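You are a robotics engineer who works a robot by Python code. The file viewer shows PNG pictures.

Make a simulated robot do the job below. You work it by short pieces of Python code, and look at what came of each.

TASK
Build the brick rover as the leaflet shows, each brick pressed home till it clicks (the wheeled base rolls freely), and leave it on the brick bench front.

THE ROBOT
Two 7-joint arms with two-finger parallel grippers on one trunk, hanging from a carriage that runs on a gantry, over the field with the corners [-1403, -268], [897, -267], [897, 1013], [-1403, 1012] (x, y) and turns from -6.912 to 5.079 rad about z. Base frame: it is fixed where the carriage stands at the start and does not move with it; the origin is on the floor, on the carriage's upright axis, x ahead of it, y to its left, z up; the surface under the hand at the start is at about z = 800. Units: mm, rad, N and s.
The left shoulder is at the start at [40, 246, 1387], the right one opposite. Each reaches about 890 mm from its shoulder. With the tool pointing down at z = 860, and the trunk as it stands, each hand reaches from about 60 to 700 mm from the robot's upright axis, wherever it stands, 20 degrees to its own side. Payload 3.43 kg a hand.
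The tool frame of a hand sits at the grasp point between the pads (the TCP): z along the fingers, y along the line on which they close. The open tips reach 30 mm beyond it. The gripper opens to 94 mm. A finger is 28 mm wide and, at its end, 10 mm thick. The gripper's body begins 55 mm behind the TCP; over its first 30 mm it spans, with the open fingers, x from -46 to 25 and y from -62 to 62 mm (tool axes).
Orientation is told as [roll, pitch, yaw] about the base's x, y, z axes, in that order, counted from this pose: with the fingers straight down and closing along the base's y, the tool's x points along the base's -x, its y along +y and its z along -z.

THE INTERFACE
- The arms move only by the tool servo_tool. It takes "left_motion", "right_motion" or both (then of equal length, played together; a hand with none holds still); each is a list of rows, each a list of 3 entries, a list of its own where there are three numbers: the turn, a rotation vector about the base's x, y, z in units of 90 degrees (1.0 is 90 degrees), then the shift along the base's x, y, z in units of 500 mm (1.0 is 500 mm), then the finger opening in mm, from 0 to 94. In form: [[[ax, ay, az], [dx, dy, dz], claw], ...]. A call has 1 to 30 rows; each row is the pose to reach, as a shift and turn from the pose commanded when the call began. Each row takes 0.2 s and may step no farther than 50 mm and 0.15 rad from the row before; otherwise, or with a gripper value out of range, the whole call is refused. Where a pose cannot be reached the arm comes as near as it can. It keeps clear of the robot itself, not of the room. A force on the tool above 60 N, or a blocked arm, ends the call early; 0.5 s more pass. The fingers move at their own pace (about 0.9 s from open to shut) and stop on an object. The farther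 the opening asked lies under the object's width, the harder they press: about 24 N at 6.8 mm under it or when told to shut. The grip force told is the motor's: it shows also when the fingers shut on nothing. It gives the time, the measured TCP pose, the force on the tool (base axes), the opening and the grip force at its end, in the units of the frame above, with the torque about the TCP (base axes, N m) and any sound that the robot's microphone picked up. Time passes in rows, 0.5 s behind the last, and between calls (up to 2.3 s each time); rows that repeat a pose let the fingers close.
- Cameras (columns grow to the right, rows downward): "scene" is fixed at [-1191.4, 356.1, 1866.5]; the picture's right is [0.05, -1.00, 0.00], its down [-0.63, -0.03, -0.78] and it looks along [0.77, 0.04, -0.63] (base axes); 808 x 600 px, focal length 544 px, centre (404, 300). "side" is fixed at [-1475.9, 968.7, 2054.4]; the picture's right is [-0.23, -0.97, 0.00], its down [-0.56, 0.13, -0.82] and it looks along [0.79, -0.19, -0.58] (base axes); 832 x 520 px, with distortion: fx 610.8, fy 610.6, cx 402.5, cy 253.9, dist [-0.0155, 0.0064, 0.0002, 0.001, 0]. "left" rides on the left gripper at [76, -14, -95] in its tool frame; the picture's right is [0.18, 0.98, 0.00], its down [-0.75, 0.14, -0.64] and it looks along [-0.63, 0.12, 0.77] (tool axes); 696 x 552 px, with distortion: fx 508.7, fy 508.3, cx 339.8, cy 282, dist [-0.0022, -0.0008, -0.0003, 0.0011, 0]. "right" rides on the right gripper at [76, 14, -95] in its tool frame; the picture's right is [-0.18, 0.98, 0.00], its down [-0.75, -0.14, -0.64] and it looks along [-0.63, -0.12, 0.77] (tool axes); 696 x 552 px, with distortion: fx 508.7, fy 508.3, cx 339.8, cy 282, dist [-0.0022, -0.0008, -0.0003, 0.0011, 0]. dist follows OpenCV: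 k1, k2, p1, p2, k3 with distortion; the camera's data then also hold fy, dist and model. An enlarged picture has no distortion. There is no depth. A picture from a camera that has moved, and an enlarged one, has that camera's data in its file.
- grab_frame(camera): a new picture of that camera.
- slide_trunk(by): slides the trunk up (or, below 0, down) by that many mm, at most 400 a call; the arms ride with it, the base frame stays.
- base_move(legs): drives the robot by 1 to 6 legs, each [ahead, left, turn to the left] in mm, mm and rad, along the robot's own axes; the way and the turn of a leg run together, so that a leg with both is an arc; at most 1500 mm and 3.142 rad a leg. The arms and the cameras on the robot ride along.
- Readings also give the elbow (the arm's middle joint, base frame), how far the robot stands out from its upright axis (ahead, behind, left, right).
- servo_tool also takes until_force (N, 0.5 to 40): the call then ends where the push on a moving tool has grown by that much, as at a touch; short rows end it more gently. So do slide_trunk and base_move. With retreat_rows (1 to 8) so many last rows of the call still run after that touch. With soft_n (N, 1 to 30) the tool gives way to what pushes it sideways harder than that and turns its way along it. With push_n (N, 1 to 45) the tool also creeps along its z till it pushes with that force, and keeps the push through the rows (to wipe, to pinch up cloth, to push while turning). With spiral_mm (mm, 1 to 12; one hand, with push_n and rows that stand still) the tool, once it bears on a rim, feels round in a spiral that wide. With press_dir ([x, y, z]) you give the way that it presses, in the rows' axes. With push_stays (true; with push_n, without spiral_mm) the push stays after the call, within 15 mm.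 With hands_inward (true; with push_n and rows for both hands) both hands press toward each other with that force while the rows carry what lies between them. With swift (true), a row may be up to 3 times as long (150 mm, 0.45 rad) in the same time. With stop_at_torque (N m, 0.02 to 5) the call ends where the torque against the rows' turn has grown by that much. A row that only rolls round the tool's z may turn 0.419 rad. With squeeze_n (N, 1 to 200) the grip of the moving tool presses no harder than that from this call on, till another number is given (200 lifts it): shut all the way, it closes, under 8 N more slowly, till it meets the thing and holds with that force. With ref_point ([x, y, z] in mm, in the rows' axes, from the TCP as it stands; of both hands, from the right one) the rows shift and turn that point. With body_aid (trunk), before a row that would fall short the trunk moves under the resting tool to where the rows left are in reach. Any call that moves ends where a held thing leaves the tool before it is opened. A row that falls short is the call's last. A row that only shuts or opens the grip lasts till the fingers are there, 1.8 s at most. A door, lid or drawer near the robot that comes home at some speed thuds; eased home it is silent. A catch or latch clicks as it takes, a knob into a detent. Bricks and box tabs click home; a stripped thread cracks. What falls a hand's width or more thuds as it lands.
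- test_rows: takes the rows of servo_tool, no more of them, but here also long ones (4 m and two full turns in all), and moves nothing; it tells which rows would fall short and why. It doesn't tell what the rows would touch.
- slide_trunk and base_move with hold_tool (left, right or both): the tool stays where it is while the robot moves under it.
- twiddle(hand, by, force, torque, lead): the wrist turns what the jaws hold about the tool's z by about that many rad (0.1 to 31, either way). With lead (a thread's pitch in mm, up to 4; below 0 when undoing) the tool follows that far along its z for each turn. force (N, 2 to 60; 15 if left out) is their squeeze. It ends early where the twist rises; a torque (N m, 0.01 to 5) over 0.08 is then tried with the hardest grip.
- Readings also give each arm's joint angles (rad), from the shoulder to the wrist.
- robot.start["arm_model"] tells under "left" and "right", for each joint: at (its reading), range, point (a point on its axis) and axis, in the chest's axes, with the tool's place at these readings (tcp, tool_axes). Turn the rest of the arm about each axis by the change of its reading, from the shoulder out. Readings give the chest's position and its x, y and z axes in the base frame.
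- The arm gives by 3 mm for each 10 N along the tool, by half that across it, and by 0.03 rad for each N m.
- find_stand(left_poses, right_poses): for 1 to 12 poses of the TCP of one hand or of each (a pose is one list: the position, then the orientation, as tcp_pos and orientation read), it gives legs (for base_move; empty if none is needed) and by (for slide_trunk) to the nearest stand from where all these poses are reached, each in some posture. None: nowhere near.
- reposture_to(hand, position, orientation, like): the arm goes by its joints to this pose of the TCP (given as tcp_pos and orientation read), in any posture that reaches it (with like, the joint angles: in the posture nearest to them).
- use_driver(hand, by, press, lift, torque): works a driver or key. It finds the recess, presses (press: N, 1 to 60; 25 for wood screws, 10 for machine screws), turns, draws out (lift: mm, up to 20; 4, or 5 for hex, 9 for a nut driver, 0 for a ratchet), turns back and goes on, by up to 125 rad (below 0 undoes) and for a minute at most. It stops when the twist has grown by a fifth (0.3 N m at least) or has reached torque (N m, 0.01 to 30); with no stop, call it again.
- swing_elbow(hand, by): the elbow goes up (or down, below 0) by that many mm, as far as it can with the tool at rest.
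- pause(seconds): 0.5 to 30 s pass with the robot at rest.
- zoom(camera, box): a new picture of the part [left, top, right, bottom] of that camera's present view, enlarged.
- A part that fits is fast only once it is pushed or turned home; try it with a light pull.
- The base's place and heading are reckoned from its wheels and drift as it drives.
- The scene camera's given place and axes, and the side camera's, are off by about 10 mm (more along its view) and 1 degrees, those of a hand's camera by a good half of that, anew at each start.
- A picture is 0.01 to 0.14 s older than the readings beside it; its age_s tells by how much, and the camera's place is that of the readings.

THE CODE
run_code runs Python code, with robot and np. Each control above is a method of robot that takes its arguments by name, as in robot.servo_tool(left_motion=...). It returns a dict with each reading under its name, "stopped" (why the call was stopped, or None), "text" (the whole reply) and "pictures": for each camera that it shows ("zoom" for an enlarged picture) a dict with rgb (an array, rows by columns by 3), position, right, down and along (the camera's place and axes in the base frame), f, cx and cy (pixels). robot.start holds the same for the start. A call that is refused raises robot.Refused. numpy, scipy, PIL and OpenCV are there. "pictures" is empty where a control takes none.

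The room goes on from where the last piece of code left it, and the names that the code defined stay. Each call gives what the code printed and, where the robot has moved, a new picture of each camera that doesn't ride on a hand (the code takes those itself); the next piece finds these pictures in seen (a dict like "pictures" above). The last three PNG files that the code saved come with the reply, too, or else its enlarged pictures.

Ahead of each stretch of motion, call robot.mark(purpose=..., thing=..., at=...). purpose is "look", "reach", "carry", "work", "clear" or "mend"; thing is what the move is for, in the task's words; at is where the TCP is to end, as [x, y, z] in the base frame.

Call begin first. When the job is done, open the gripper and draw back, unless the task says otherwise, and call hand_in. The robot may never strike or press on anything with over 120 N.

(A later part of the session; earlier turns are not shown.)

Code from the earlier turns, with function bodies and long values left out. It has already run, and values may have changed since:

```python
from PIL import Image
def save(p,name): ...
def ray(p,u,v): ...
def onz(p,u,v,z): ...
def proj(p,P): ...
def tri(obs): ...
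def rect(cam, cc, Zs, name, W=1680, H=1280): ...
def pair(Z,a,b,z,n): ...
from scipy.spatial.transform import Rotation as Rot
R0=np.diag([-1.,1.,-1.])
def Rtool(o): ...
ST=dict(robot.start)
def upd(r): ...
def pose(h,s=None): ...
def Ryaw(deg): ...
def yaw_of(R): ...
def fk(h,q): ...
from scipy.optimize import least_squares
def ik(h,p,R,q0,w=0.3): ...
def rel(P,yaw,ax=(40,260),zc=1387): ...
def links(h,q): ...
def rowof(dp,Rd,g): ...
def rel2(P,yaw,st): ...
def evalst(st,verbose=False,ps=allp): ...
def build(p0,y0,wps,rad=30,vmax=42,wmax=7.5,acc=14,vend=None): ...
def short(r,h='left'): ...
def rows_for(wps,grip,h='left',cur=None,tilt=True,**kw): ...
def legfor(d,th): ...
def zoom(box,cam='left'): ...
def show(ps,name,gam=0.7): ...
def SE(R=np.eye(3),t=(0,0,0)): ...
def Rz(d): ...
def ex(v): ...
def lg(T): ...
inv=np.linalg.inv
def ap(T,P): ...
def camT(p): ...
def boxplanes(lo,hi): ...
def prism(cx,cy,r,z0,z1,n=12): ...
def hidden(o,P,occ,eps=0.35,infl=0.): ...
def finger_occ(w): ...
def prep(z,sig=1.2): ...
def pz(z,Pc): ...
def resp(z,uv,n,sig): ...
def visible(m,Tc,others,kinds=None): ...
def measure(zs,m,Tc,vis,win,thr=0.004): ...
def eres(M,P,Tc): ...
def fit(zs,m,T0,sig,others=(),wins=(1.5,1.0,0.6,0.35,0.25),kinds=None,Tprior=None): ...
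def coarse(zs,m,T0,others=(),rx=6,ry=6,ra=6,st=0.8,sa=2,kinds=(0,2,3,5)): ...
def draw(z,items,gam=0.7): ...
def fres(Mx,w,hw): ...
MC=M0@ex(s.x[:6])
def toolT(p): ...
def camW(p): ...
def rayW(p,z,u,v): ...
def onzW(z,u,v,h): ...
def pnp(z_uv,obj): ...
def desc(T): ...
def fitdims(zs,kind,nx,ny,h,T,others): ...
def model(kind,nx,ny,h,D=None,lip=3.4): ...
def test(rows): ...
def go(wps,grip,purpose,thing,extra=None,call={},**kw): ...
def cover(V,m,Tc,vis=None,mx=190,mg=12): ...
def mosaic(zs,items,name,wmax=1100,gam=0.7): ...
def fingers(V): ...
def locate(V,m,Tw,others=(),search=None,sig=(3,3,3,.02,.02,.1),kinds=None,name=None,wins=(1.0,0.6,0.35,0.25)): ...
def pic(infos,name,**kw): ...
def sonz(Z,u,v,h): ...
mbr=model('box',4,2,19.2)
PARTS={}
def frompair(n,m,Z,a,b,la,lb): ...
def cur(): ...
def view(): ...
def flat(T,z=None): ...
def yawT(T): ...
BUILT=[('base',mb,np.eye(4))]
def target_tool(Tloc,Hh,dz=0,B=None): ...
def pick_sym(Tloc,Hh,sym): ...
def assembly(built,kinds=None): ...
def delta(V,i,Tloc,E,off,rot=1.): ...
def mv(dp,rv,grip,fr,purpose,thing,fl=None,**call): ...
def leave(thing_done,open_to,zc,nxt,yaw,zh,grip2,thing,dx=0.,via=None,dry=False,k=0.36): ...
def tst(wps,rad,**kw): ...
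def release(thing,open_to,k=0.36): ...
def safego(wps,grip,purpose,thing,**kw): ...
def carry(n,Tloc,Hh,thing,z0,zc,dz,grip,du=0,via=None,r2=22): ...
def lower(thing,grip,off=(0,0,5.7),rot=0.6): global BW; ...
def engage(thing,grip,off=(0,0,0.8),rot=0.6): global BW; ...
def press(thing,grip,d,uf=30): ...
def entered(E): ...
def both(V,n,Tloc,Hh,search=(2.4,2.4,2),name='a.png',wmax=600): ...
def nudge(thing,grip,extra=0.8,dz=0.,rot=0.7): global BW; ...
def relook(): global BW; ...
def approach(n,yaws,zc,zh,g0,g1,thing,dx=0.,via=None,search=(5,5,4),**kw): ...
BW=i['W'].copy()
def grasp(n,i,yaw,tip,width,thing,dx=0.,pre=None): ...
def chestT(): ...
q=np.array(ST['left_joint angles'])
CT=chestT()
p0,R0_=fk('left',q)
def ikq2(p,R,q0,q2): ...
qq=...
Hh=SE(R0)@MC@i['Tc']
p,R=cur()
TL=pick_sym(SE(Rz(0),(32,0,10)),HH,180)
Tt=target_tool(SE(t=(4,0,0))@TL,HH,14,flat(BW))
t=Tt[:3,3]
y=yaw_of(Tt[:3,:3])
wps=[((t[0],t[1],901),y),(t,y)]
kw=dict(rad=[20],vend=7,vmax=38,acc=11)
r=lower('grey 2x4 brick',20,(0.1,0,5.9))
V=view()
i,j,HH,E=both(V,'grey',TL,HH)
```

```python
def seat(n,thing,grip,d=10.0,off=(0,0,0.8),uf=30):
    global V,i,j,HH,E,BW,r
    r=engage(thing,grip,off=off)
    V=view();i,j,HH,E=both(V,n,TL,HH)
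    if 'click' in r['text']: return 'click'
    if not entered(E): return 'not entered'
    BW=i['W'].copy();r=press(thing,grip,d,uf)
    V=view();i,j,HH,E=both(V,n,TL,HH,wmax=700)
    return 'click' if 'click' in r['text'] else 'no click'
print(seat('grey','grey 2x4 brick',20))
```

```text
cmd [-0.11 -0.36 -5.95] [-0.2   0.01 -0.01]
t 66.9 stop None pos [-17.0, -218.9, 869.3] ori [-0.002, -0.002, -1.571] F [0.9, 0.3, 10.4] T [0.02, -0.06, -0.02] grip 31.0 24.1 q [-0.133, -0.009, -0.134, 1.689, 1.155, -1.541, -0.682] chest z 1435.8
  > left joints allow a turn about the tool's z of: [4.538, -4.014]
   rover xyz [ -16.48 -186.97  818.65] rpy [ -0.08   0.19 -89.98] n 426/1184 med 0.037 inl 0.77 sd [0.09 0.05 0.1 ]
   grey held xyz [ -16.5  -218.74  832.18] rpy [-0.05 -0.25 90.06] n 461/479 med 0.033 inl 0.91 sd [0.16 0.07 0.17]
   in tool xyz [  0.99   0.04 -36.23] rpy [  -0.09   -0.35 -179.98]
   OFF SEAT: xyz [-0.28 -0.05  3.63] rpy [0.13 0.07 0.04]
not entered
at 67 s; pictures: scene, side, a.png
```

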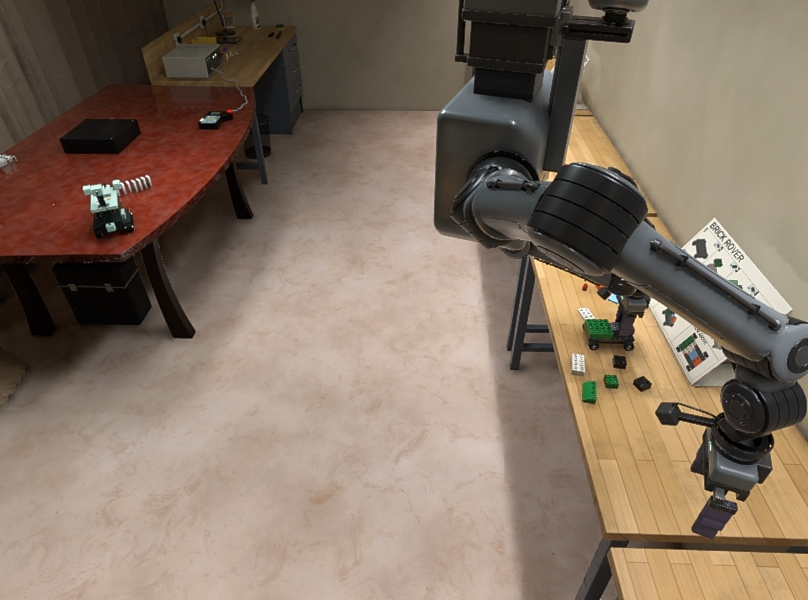

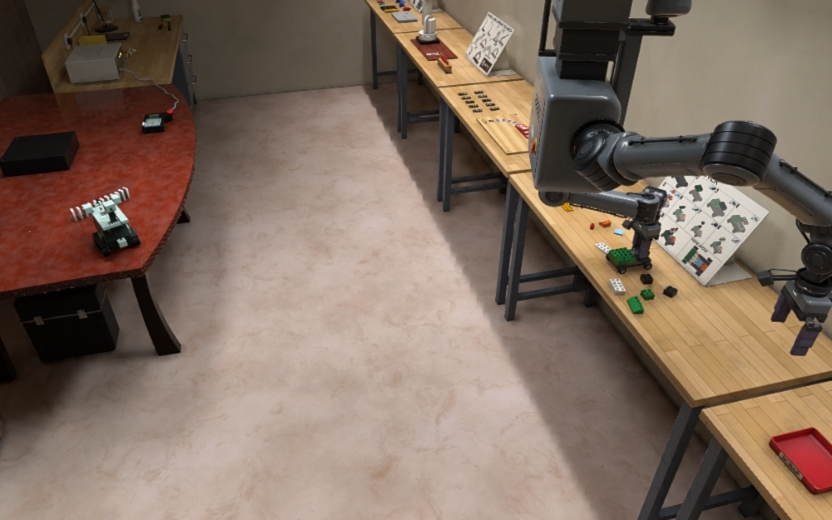

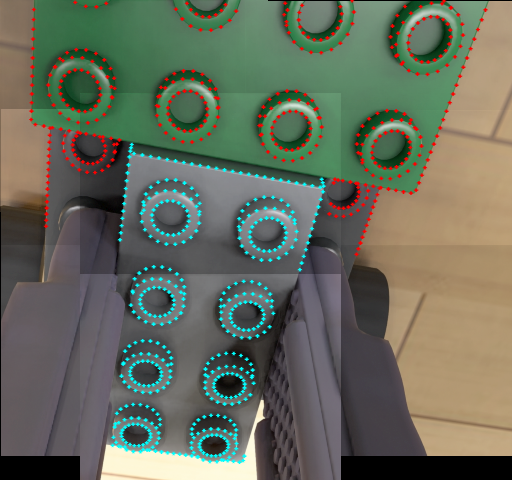

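```python
def entered(E): return (E[2,3]<3.4 and np.hypot(E[0,3],E[1,3])<0.8) or (E[2,3]<3.8 and np.hypot(E[0,3],E[1,3])<0.4)
BW=i['W'].copy();r=press('grey 2x4 brick',20,9.0,25)
V=view();i,j,HH,E=both(V,'grey',TL,HH,wmax=700)
```

```text
cmd [ 0.  0. -9.] [0. 0. 0.]
t 68.5 stop None pos [-16.7, -221.3, 865.4] ori [-0.002, -0.002, -1.571] F [0.6, -0.2, 29.8] T [0.48, -0.13, 0.02] grip 31.0 23.7 q [-0.126, -0.028, -0.113, 1.677, 1.143, -1.525, -0.693] chest z 1435.5
  > left joints allow a turn about the tool's z of: [5.236, -0.698]
   rover xyz [ -16.64 -189.47  818.31] rpy [ -0.41   0.02 -88.1 ] n 291/1205 med 0.100 inl 0.50 sd [0.15 0.1  0.19]
   grey held xyz [ -16.59 -222.04  828.85] rpy [-0.09 -0.25 90.  ] n 461/480 med 0.032 inl 0.90 sd [0.16 0.07 0.17]
   in tool xyz [  0.96   0.05 -36.19] rpy [  -0.11   -0.36 -179.98]
   OFF SEAT: xyz [ 0.55 -1.1   0.55] rpy [ 0.49  0.24 -1.9 ]
at 69 s; pictures: scene, side, a.png
```

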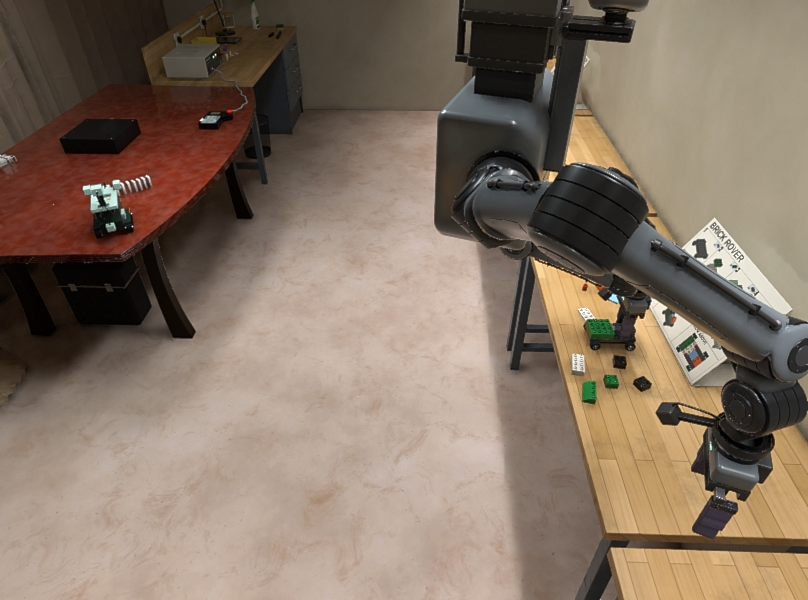

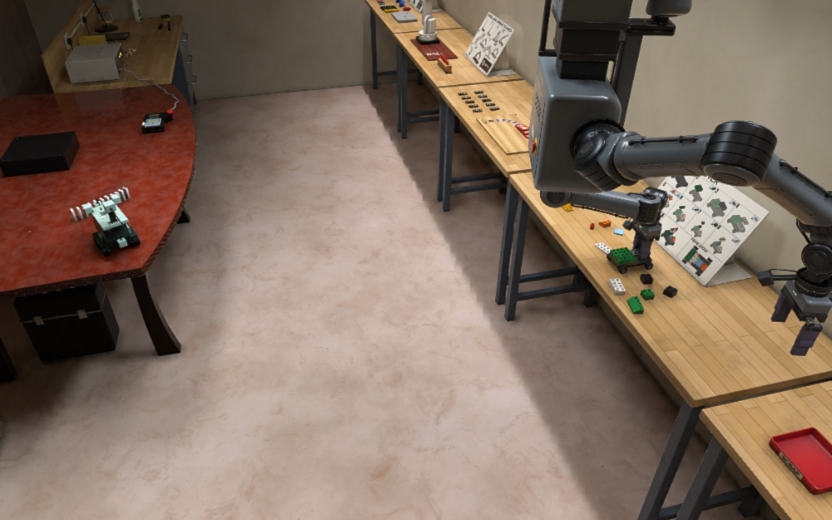

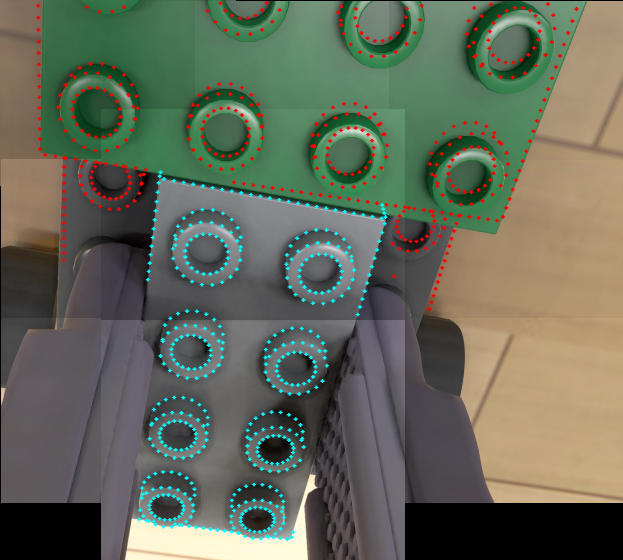

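```python
print([l for l in r['text'].split('\n') if 'heard' in l or 'click' in l])
def both(V,n,Tloc,Hh,search=(5.6,2.4,0),name='a.png',wmax=600):
    m=PARTS[n]['m'];A=assembly(BUILT)
    Tj=inv(MC)@Hh
    i=locate(V,A,flat(BW),others=[(Tj,m['occ'],1.2)],search=search,sig=(3,3,3,.005,.005,.05),name='rover')
    j=locate(V,m,V['H']@Hh,others=[(i['Tc'],A['occ'],0.)],sig=(2,.3,2,.004,.01,.004) if m['kind']!='round' else (2,.3,2,.003,.02,1e-4),name=n+' held');Hn=MC@j['Tc']
    print('   in tool',desc(SE(R0)@Hn))
    E=inv(i['Tc']@SE(t=Tloc[:3,3]))@j['Tc']@SE(Tloc[:3,:3].T)
    print('   OFF SEAT:',desc(E))
    if name: pic([i,j],name,wmax=wmax)
    return i,j,Hn,E
i,j,HH,E=both(V,'grey',TL,HH,wmax=800)
show([zoom([600,228,680,278],'side'),zoom([575,305,655,365],'scene')],'b.png')
```

```text
[]
   rover xyz [ -16.56 -190.28  818.24] rpy [ -0.12   0.17 -90.01] n 421/1189 med 0.045 inl 0.83 sd [0.09 0.05 0.1 ]
   grey held xyz [ -16.58 -222.03  828.85] rpy [-0.1  -0.25 90.  ] n 459/476 med 0.032 inl 0.90 sd [0.16 0.07 0.17]
   in tool xyz [  0.95   0.05 -36.19] rpy [  -0.13   -0.36 -179.98]
   OFF SEAT: xyz [-0.28 -0.04  0.71] rpy [0.22 0.08 0.  ]
at 69 s; pictures: a.png, b.png
```

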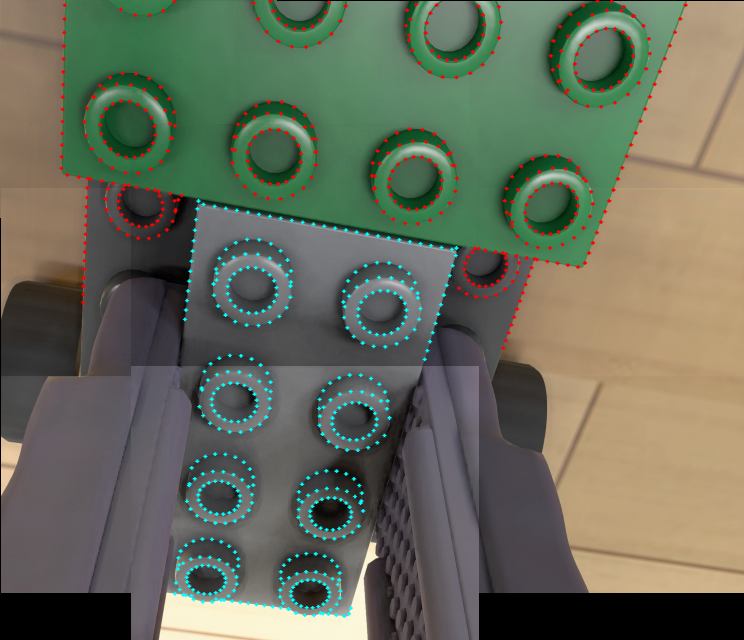

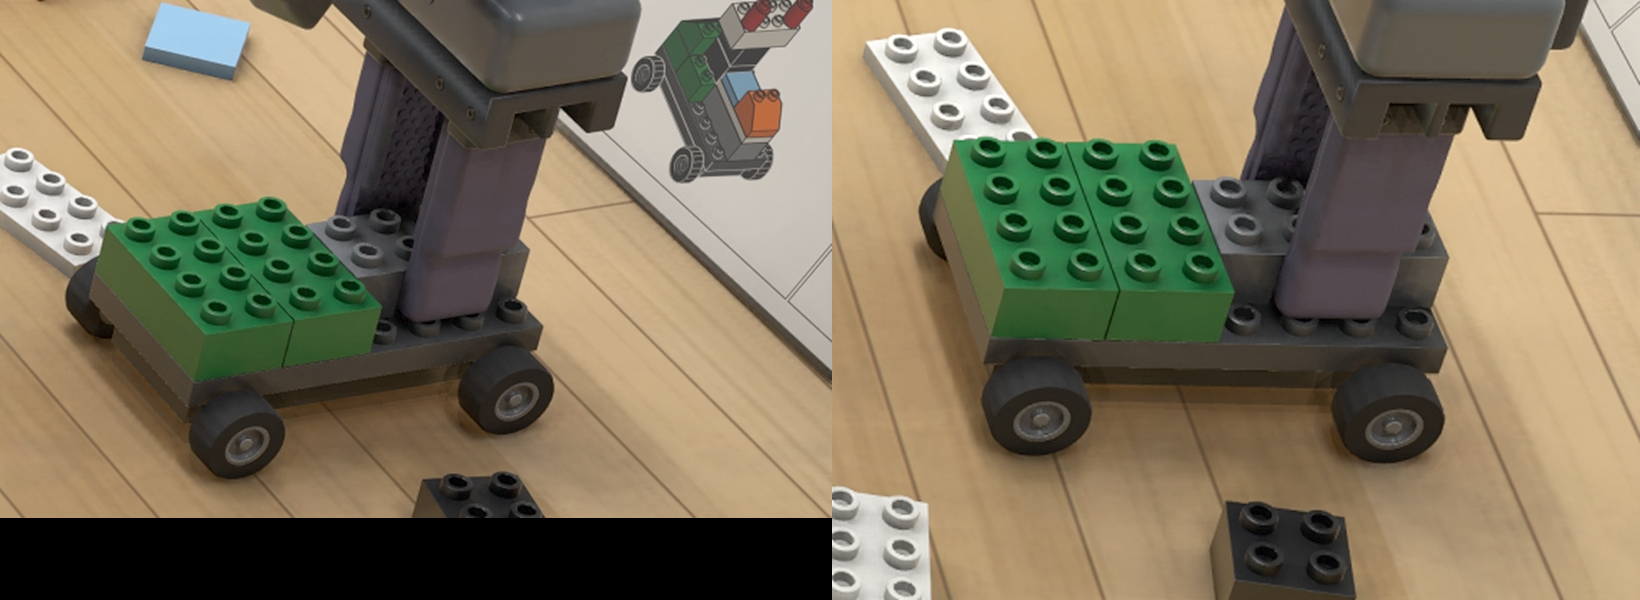

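```python
BW=i['W'].copy()
r=mv(np.array([0,0,-2.0]),np.array([0.015,-0.003,0]),20,[.3,.65,1,1],'work','grey 2x4 brick',fl=[.5,1,1,1],until_force=15)
V=view();i,j,HH,E=both(V,'grey',TL,HH,wmax=600)
```

```text
cmd [ 0.  0. -2.] [ 0.86 -0.17  0.  ]
t 69.5 stop None pos [-16.1, -223.1, 866.6] ori [-0.001, -0.002, -1.569] F [0.6, 0.3, 32.2] T [-0.17, 0.13, 0.05] grip 31.0 23.6 q [-0.122, -0.023, -0.117, 1.672, 1.145, -1.531, -0.689] chest z 1435.4
  > left joints allow a turn about the tool's z of: [5.236, -0.873]
   rover xyz [ -16.33 -191.86  818.76] rpy [ -0.01   0.13 -89.93] n 447/1187 med 0.043 inl 0.77 sd [0.08 0.04 0.09]
   grey held xyz [ -16.31 -223.55  829.53] rpy [-0.16 -0.3  90.1 ] n 461/476 med 0.032 inl 0.90 sd [0.16 0.07 0.17]
   in tool xyz [  0.96   0.06 -36.19] rpy [  -0.13   -0.36 -179.97]
   OFF SEAT: xyz [-0.33 -0.02  0.84] rpy [0.17 0.17 0.03]
at 70 s; pictures: scene, side, a.png
```

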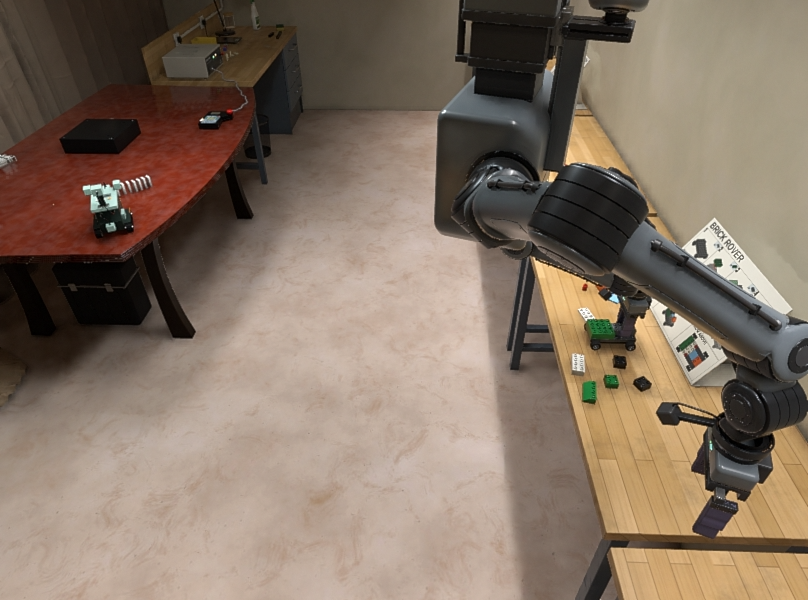

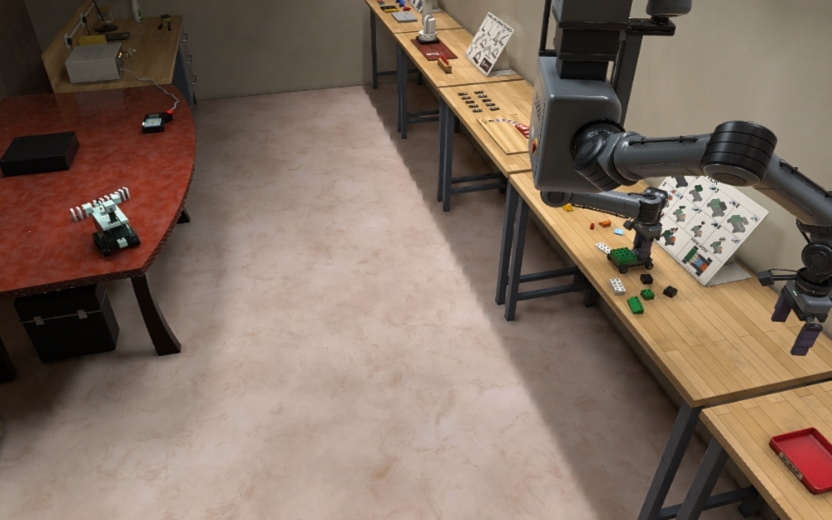

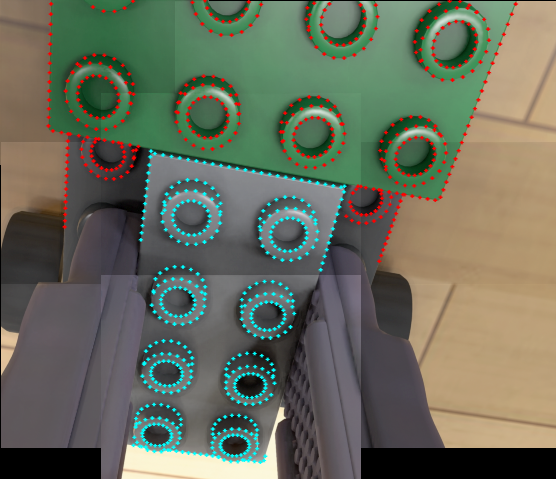

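```python
BW=i['W'].copy()
r=mv(np.array([0,0,-4.0]),np.array([0.0,0.001,0]),20,[.3,.65,1,1],'work','grey 2x4 brick',until_force=15)
V=view();i,j,HH,E=both(V,'grey',TL,HH,wmax=400)
```

```text
cmd [ 0.  0. -4.] [0.   0.06 0.  ]
t 70.5 stop None pos [-16.6, -225.1, 865.5] ori [-0.001, -0.002, -1.569] F [3.4, 0.1, 44.0] T [0.13, -0.02, 0.06] grip 31.0 24.3 q [-0.115, -0.026, -0.113, 1.665, 1.143, -1.531, -0.691] chest z 1435.7
  > left joints allow a turn about the tool's z of: [5.236, -0.698]
   rover xyz [ -16.22 -194.3   818.85] rpy [ -0.06   0.13 -89.98] n 447/1187 med 0.037 inl 0.76 sd [0.08 0.04 0.09]
   grey held xyz [ -16.24 -225.99  829.6 ] rpy [-0.12 -0.35 90.04] n 458/476 med 0.031 inl 0.89 sd [0.16 0.07 0.17]
   in tool xyz [  0.95   0.06 -36.19] rpy [  -0.14   -0.36 -179.98]
   OFF SEAT: xyz [-0.33 -0.03  0.83] rpy [0.18 0.21 0.02]
at 71 s; pictures: scene, side, a.png
```

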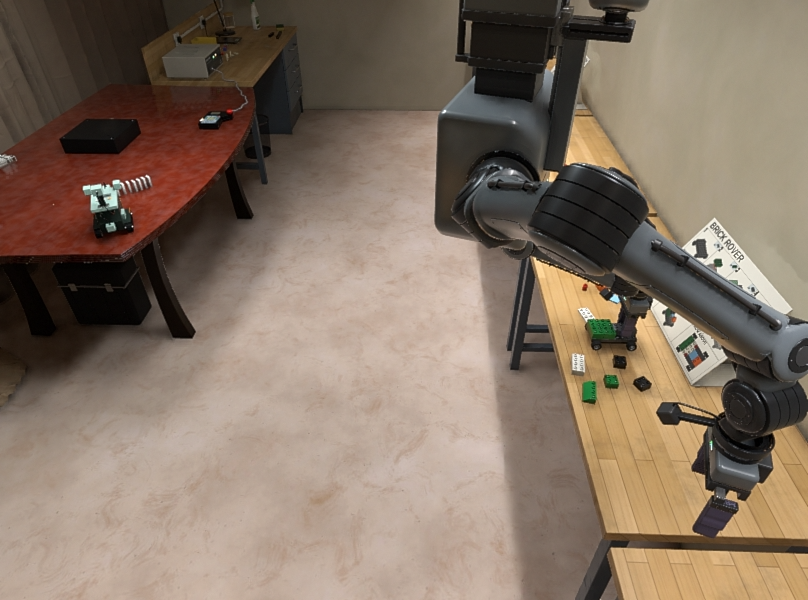

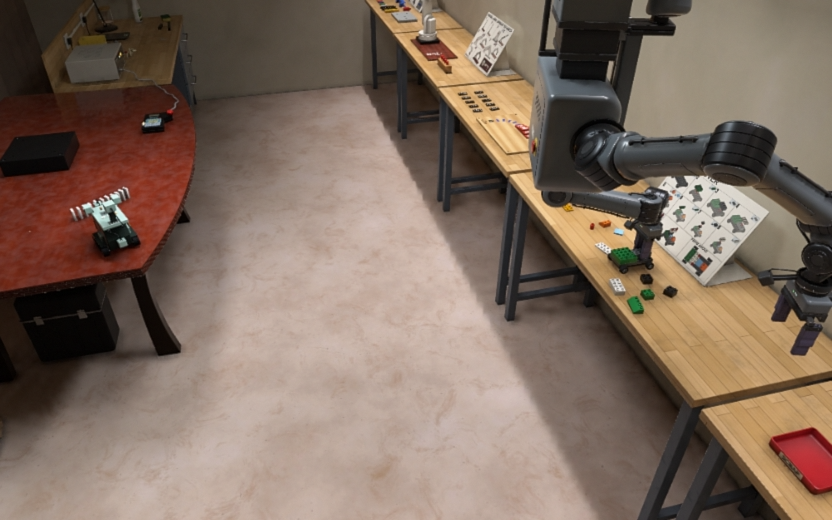

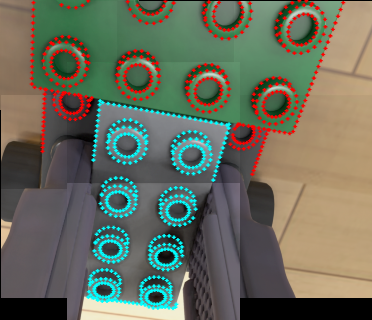

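```python
BW=i['W'].copy()
p,R=cur()
robot.mark(purpose='mend',thing='grey 2x4 brick',at=[float(p[0]),float(p[1]+8),float(p[2]+4)])
z=lambda d:[0.,0.,float(d/500)]
rv=lambda a:[float(-0.012*a/(np.pi/2)),0.,0.]
r=upd(robot.servo_tool(left_motion=[[rv(.3),z(5),20.],[rv(.7),z(11),20.],[rv(1),z(16),20.],[rv(1),z(16),40.],[rv(1),z(20),40.]]));short(r)
V=view();print(cur()[0]-p)
A=assembly(BUILT+[('grey',mbr,TL)])
i=locate(V,A,flat(BW)@SE(t=(-8,0,0)),search=(6.4,1.6,0),sig=(3,3,3,.005,.005,.05),name='all');BW=i['W'].copy()
A0=assembly(BUILT)
i=locate(V,A0,flat(BW),others=[(i['Tc']@TL,mbr['occ'],0.5)],sig=(3,3,3,.005,.005,.05),name='rover')
j=locate(V,mbr,i['W']@TL,others=[(i['Tc'],A0['occ'],0.)],sig=(2,2,2,.01,.01,.01),name='grey')
E=inv(i['Tc']@SE(t=TL[:3,3]))@j['Tc']@SE(TL[:3,:3].T);print(desc(E),'in tool',desc(SE(R0)@MC@j['Tc']))
pic([i,j],'a.png',wmax=900)
```

```text
t 72.4 stop None pos [-16.5, -216.1, 870.1] ori [0.001, -0.002, -1.571] F [-0.2, -0.1, 0.2] T [0.02, 0.03, 0.02] grip 39.9 0.0 q [-0.136, 0.005, -0.148, 1.7, 1.157, -1.553, -0.67] chest z 1435.0
  > left joints allow a turn about the tool's z of: [4.538, -4.014]
[-0.35219857  8.97736381  4.17246593]
   all xyz [ -17.36 -185.26  819.55] rpy [ -0.14  -0.1  -89.96] n 1018/1815 med 0.067 inl 0.71 sd [0.08 0.05 0.11]
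   rover xyz [ -17.25 -185.2   819.17] rpy [  0.02   0.11 -89.93] n 472/1238 med 0.035 inl 0.78 sd [0.07 0.04 0.1 ]
   grey xyz [ -17.25 -216.86  829.98] rpy [-0.15 -0.39 90.08] n 545/556 med 0.029 inl 0.92 sd [0.13 0.07 0.15]
xyz [-0.36 -0.03  0.87] rpy [0.13 0.27 0.02] in tool xyz [  0.77  -0.68 -39.98] rpy [  -0.06   -0.44 -179.88]
at 72 s; pictures: scene, side, a.png
```

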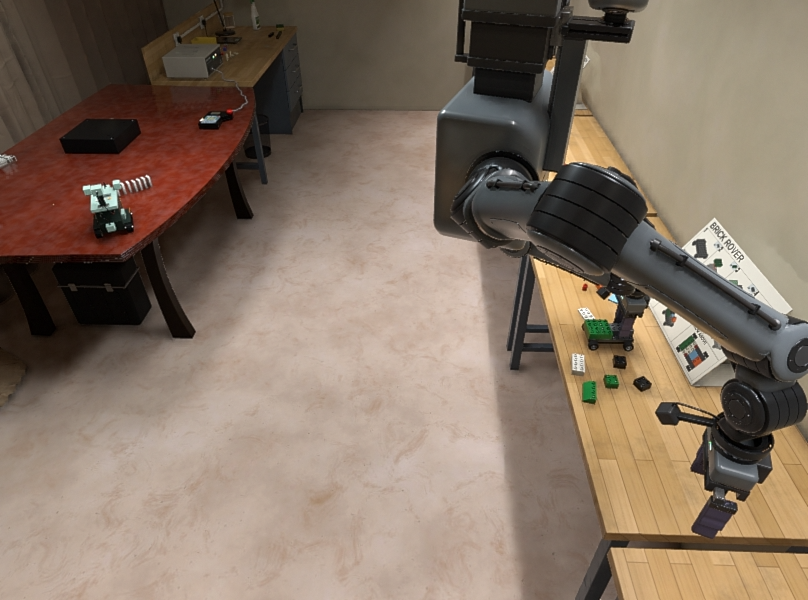

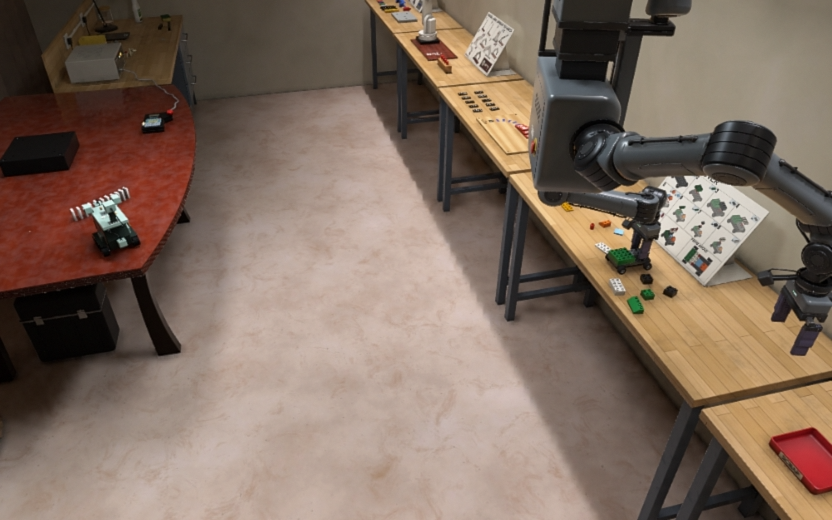

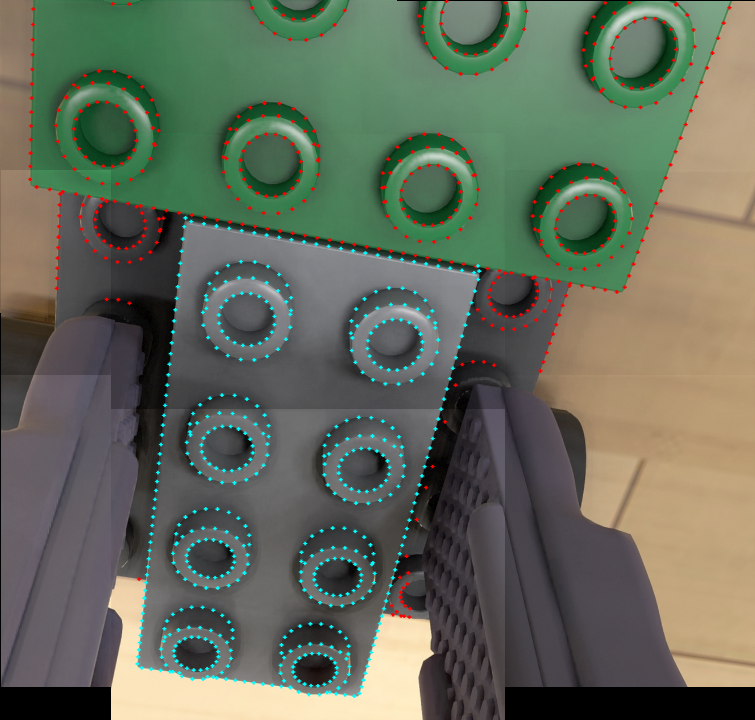

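```python
BW=i['W'].copy();HH=MC@j['Tc'];HH[1,3]=0
p,R=cur()
robot.mark(purpose='work',thing='grey 2x4 brick',at=[float(p[0]),float(p[1]),float(p[2]-0.5)])
sh=lambda d:[float(-0.6/500),float(min(d,12)*0.45/500),float(-d/500)]
r=upd(robot.servo_tool(left_motion=[[[0,0,0],[0,0,0],20.]]));short(r)
r=upd(robot.servo_tool(left_motion=[[[0,0,0],sh(d),20.] for d in(2,4,6,8,10,11.5,11.5)],until_force=36));short(r)
V=view();i,j,HH,E=both(V,'grey',TL,HH,wmax=600)
```

```text
t 73.1 stop None pos [-16.7, -216.0, 870.4] ori [-0.001, -0.002, -1.571] F [0.0, 0.4, 1.1] T [-0.01, 0.02, -0.05] grip 30.5 23.6 q [-0.136, 0.005, -0.148, 1.7, 1.157, -1.555, -0.67] chest z 1435.0
  > left joints allow a turn about the tool's z of: [4.538, -4.014]
t 74.7 stop None pos [-17.8, -216.7, 868.3] ori [0.001, -0.012, -1.567] F [1.3, 0.9, 24.9] T [0.03, 0.0, 0.09] grip 30.6 23.9 q [-0.145, -0.024, -0.122, 1.7, 1.143, -1.522, -0.682] chest z 1434.5
  > left joints allow a turn about the tool's z of: [5.236, -0.873]
  > heard: click
   rover xyz [ -17.39 -185.41  818.42] rpy [ -0.01   0.09 -89.63] n 462/1212 med 0.034 inl 0.80 sd [0.08 0.05 0.1 ]
   grey held xyz [ -17.34 -217.2   827.19] rpy [-0.1   0.13 90.3 ] n 283/441 med 0.096 inl 0.53 sd [0.31 0.09 0.36]
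   in tool xyz [  0.58  -0.05 -39.75] rpy [  -0.08   -0.47 -179.89]
   OFF SEAT: xyz [-0.23 -0.16 -1.18] rpy [ 0.11 -0.23 -0.07]
at 75 s; pictures: scene, side, a.png
```

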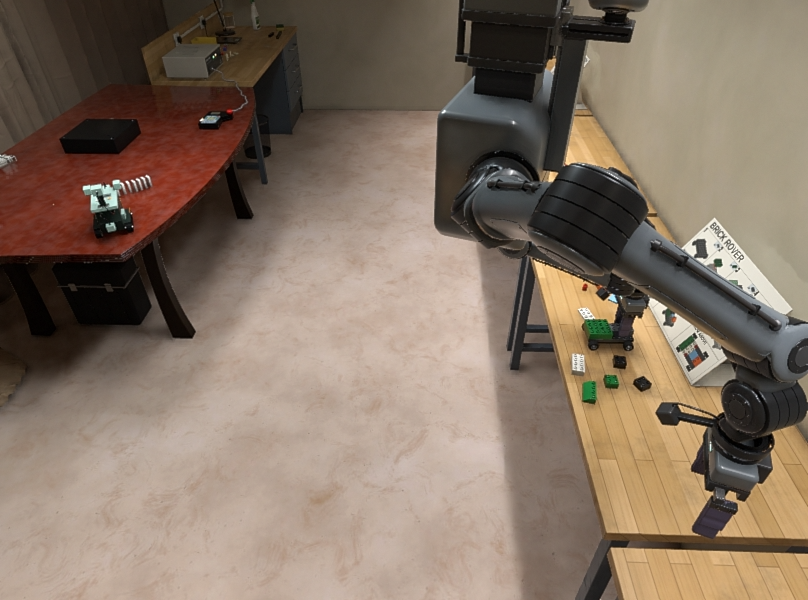

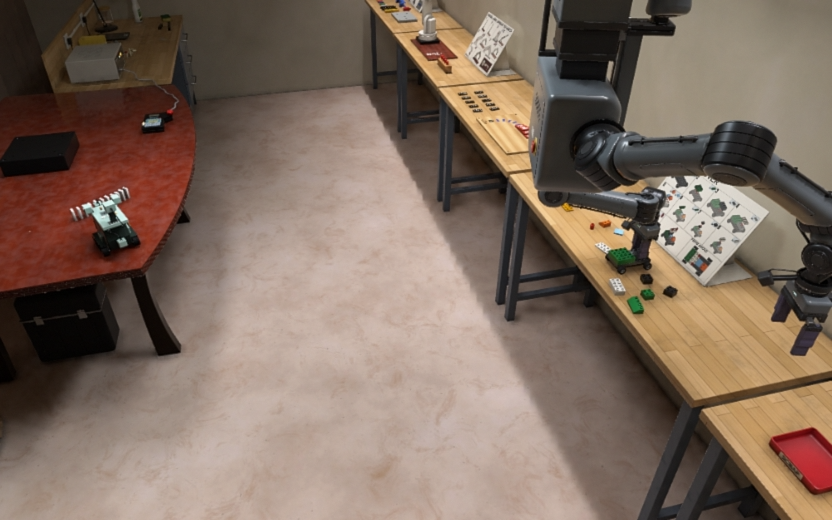

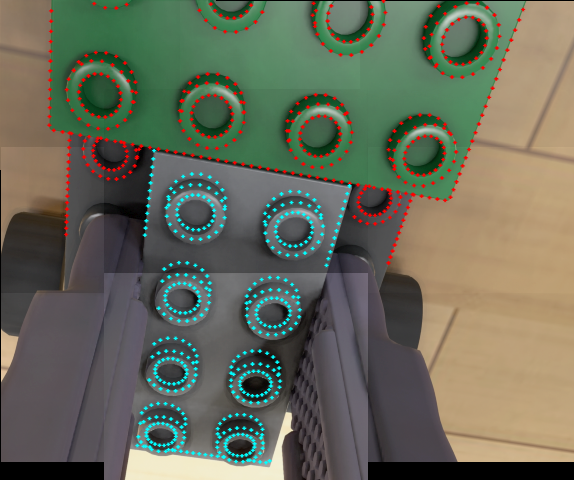

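```python
def approach(n,yaws,zc,zh,g0,g1,thing,dx=0.,via=None,search=(5,5,4),zover=22,**kw):
    p,R=cur();y0=yaw_of(R)
    for yw in yaws:
        c=PARTS[n]['W'][:3,3]+Rz(yw)[:,0]*dx
        wps=[((p[0],p[1],zc),y0)]+(via or [])+[((c[0],c[1],zh+zover),yw),((c[0],c[1],zh),yw)]
        k=dict(rad=[14]+[80]*len(via or [])+[20],acc=11,vend=8,vmax=38);gf=lambda f:g0+(g1-g0)*min(1,max(0,(f-0.25)*2.5))
        rows=rows_for(wps,gf,cur=(p,R),**k);ex_=[[rows[-1][0],[rows[-1][1][0],rows[-1][1][1],rows[-1][1][2]-d/500],g1] for d in np.linspace(8,zh-826,3)]
        tx=test(rows+ex_)
        if tx.startswith('every row'): break
        print(yw,tx[:200])
    else: raise SystemExit
    r=go(wps,gf,'reach',thing,**k)
    V=view();i=locate(V,PARTS[n]['m'],PARTS[n]['W'],search=search,name=n,**kw);pic([i],'a.png',wmax=500)
    return V,i,yw
BUILT.append(('grey',mbr,TL));BW=i['W'].copy()
release('grey 2x4 brick',44);V,i=relook()
A0=assembly(BUILT[:-1]);i0=locate(V,A0,flat(BW),others=[(i['Tc']@TL,mbr['occ'],0.5)],sig=(3,3,3,.005,.005,.05),name='rover')
j=locate(V,mbr,i0['W']@TL,others=[(i0['Tc'],A0['occ'],0.)],sig=(2,2,2,.01,.01,.01),name='grey');print('grey seat',desc(inv(i0['Tc']@SE(t=TL[:3,3]))@j['Tc']@SE(TL[:3,:3].T)))
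PARTS['wpl']['W']=flat(PARTS['wpl']['W'],797.4);yy=yawT(PARTS['wpl']['W'])
V,i,yw=approach('wpl',[yy-180,yy],893,852,44,46,'white 2x4 plate',dx=-0.8,zover=40)
```

```text
t 75.8 stop None pos [-17.4, -210.3, 867.8] ori [-0.002, -0.002, -1.575] F [0.4, 0.2, 0.1] T [-0.03, 0.02, 0.0] grip 44.7 0.2 q [-0.15, -0.009, -0.143, 1.707, 1.15, -1.539, -0.675] chest z 1434.9
  > left joints allow a turn about the tool's z of: [4.538, -4.014]
  released at [ -17.9 -211.   867.7] from [ -17.3 -216.2  866.9]
   rover xyz [ -17.62 -179.85  819.  ] rpy [  0.02   0.11 -90.09] n 905/1878 med 0.047 inl 0.78 sd [0.07 0.04 0.09]
   rover xyz [ -17.64 -179.78  819.1 ] rpy [ -0.02   0.12 -90.12] n 540/1304 med 0.037 inl 0.79 sd [0.06 0.04 0.09]
   grey xyz [ -17.76 -211.44  829.42] rpy [-0.05 -0.3  89.9 ] n 539/555 med 0.028 inl 0.92 sd [0.13 0.07 0.14]
grey seat xyz [-0.36 -0.06  0.38] rpy [0.07 0.19 0.02]
t 79.8 stop None pos [85.9, -152.5, 852.6] ori [0.001, 0.004, -2.911] F [0.2, 0.4, 0.6] T [-0.02, 0.02, 0.04] grip 45.6 0.2 q [-0.412, -0.187, 0.335, 1.901, 0.279, -1.447, -1.66] chest z 1435.0
  > left joints allow a turn about the tool's z of: [3.665, -0.349]
  rows 16 miss [ 0.75 -0.25  0.31] xyz [  86.39 -152.85  852.31] rpy [   0.02    0.29 -166.88]
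   wpl xyz [  85.18 -152.98  797.08] rpy [-0.01 -0.15 12.75] n 577/592 med 0.029 inl 0.87 sd [0.1  0.04 0.16]
at 80 s; pictures: scene, side, a.png
```

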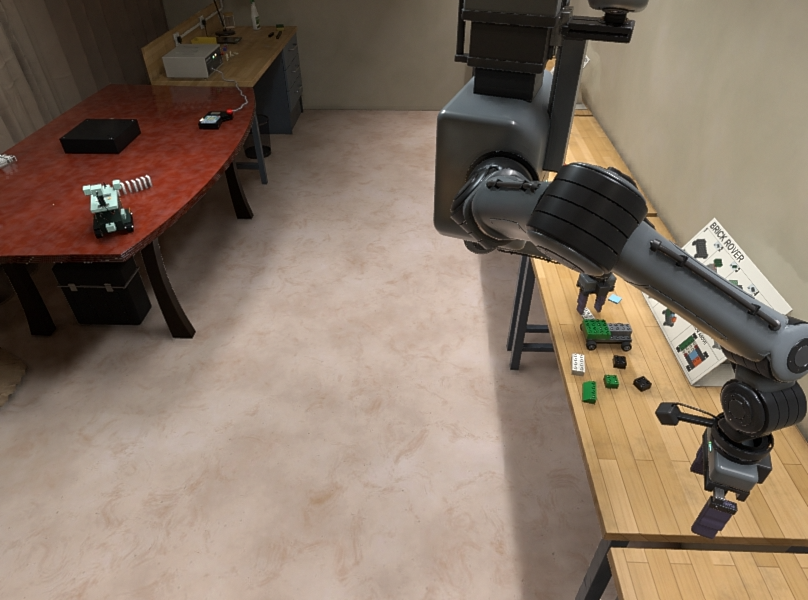

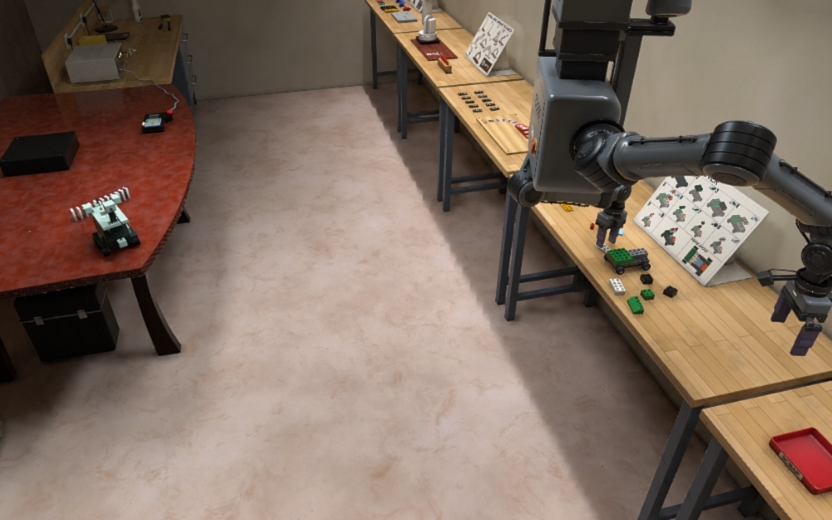

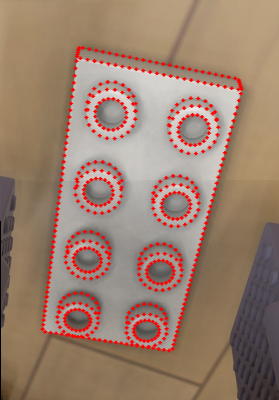

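```python
W=i['W'];V,j,HH=grasp('wpl',i,yawT(W)-180,2.3,31.4,'white 2x4 plate',dx=-0.8)
TL=pick_sym(SE(Rz(0),(32,0,29.2)),HH,180)
r=carry('wpl',TL,HH,'white 2x4 plate',896,904,13,20,du=0.5,r2=14)
V=view();i,j,HH,E=both(V,'wpl',TL,HH,search=(5.6,3.2,2))
assert np.hypot(E[0,3],E[1,3])<8 and i['inl']>0.65 and j['inl']>0.7
r=lower('white 2x4 plate',20,(-0.2,0,6.1))
V=view();i,j,HH,E=both(V,'wpl',TL,HH)
```

```text
t 81.6 stop None pos [86.4, -154.0, 830.8] ori [-0.001, -0.004, -2.922] F [-0.4, -0.2, 0.4] T [0.0, 0.0, 0.03] grip 30.8 23.7 q [-0.391, -0.204, 0.387, 1.831, 0.145, -1.391, -1.587] chest z 1435.2
  > left joints allow a turn about the tool's z of: [3.665, 0.0]
  rows 5 miss [ 0.21 -1.3   0.92] xyz [  86.17 -154.11  830.3 ] rpy [  -0.02   -0.19 -167.42]
   wpl held xyz [  85.46 -154.26  797.69] rpy [ 0.07 -0.14 12.5 ] n 463/513 med 0.034 inl 0.82 sd [0.11 0.05 0.16]
   in tool xyz [  0.61  -0.   -32.62] rpy [  0.05  -0.33 179.91]
t 85.3 stop None pos [-18.3, -210.1, 892.7] ori [0.005, 0.0, -1.576] F [-0.7, -0.2, -0.2] T [0.0, 0.0, -0.01] grip 31.0 24.0 q [-0.22, 0.082, -0.161, 1.841, 0.756, -1.632, -0.246] chest z 1435.2
  > left joints allow a turn about the tool's z of: [4.189, -3.665]
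  rows 16 miss [-0.37  1.66 -1.01] xyz [ -18.07 -209.89  892.8 ] rpy [  0.28   0.06 -90.33]
   rover xyz [ -18.33 -179.06  819.59] rpy [ -0.02   0.07 -90.17] n 496/1337 med 0.059 inl 0.71 sd [0.08 0.04 0.13]
   wpl held xyz [ -17.89 -210.49  860.18] rpy [-0.23 -0.47 89.56] n 492/515 med 0.039 inl 0.84 sd [0.13 0.04 0.18]
   in tool xyz [  0.63   0.03 -32.62] rpy [  0.05  -0.41 179.89]
   OFF SEAT: xyz [-0.62  0.52 11.43] rpy [ 0.25  0.4  -0.27]
  cmd [-0.44 -0.28 -5.33] [-0.24  0.15  0.16]
t 86.3 stop None pos [-17.5, -210.7, 888.2] ori [0.005, -0.006, -1.567] F [0.1, 0.5, 0.3] T [0.0, 0.02, 0.02] grip 31.0 24.0 q [-0.223, 0.066, -0.152, 1.829, 0.757, -1.604, -0.25] chest z 1435.2
  > left joints allow a turn about the tool's z of: [4.363, -3.665]
   rover xyz [ -17.99 -179.66  819.08] rpy [  0.01   0.15 -90.1 ] n 432/1293 med 0.049 inl 0.78 sd [0.09 0.05 0.13]
   wpl held xyz [ -18.2  -211.    854.87] rpy [-0.25 -0.07 90.09] n 491/515 med 0.038 inl 0.82 sd [0.12 0.04 0.17]
   in tool xyz [  0.66   0.04 -32.66] rpy [  0.03  -0.39 179.9 ]
   OFF SEAT: xyz [-0.75 -0.14  6.68] rpy [ 0.24 -0.08  0.2 ]
at 86 s; pictures: scene, side, a.png
```

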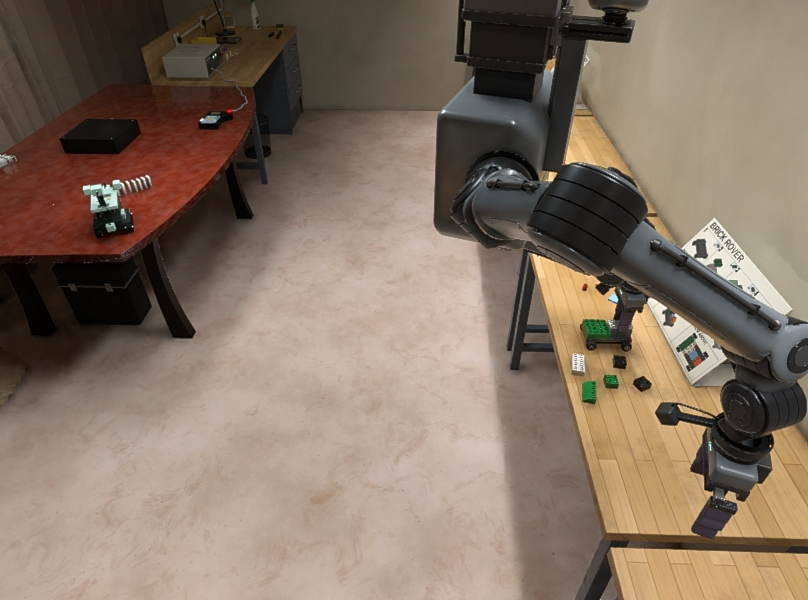

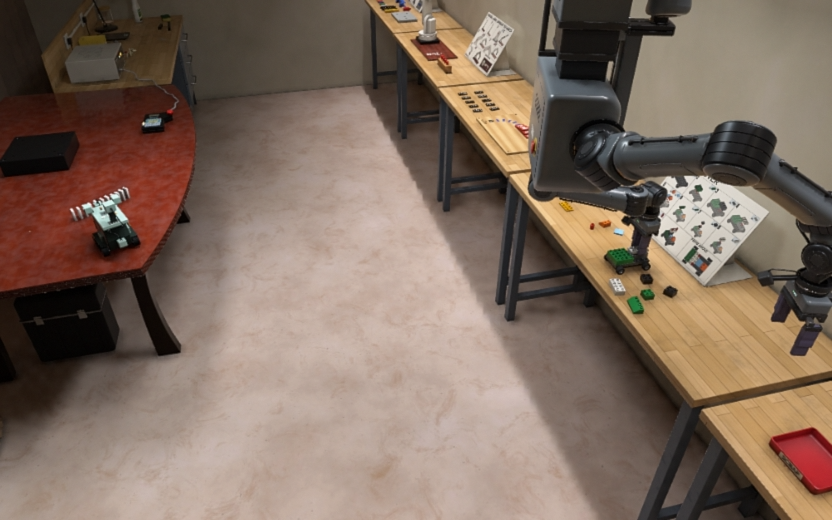

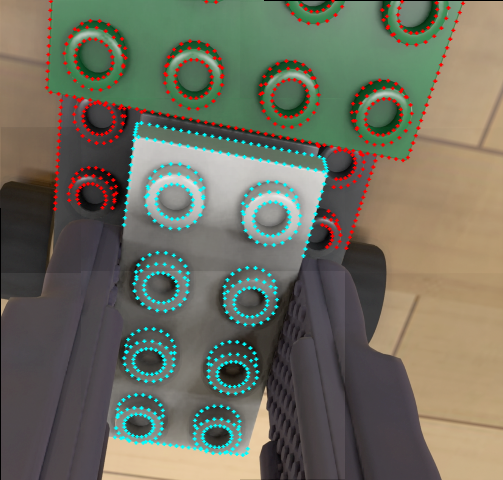

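```python
FF=[0.0]
def press(thing,grip,d,uf=30,ff=0.35):
    n=max(3,int(np.ceil(d/1.6)));FF[0]+=d*ff
    return mv(np.array([0,d*ff,-d]),np.zeros(3),grip,list((np.arange(n)+1)/n)+[1],'work',thing,until_force=uf)
def release(thing,open_to,k=0.36,up=0.):
    p,R=cur();un=max(0,ST['left_wrist_force'][2])*k;gh=max(0,ST['left_grip_width']-11)
    robot.mark(purpose='clear',thing=thing,at=[round(float(x),1) for x in p])
    z=lambda a:[0.,float(-FF[0]*a/500),float(un*a/500)]
    r=upd(robot.servo_tool(left_motion=[[[0,0,0],z(.55),gh],[[0,0,0],z(1),gh],[[0,0,0],z(1),float(open_to)]]));short(r);FF[0]=0.
    assert r['stopped'] is None and r['left_grip_width']>open_to-2
    print('  released at',cur()[0].round(1),'from',p.round(1))
print(seat('wpl','white 2x4 plate',20,d=9.0,off=(-0.3,0,1.4)))
```

```text
cmd [ 0.23 -0.46 -5.28] [ 0.05  0.15 -0.12]
t 87.3 stop None pos [-19.2, -212.3, 884.7] ori [-0.002, -0.005, -1.567] F [-0.2, 0.3, 8.5] T [0.23, -0.15, -0.03] grip 31.0 23.7 q [-0.22, 0.047, -0.131, 1.819, 0.749, -1.595, -0.265] chest z 1435.3
  > left joints allow a turn about the tool's z of: [4.363, -3.84]
   rover xyz [ -17.77 -180.35  818.71] rpy [ -0.02   0.22 -90.1 ] n 495/1324 med 0.054 inl 0.73 sd [0.08 0.04 0.12]
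   wpl held xyz [ -18.55 -212.9   852.24] rpy [ 0.17 -0.18 90.09] n 498/515 med 0.037 inl 0.84 sd [0.12 0.04 0.17]
   in tool xyz [  0.67   0.04 -32.67] rpy [  0.03  -0.42 179.89]
   OFF SEAT: xyz [ 0.43 -0.73  4.46] rpy [-0.15 -0.05  0.19]
not entered
at 87 s; pictures: scene, side, a.png
```

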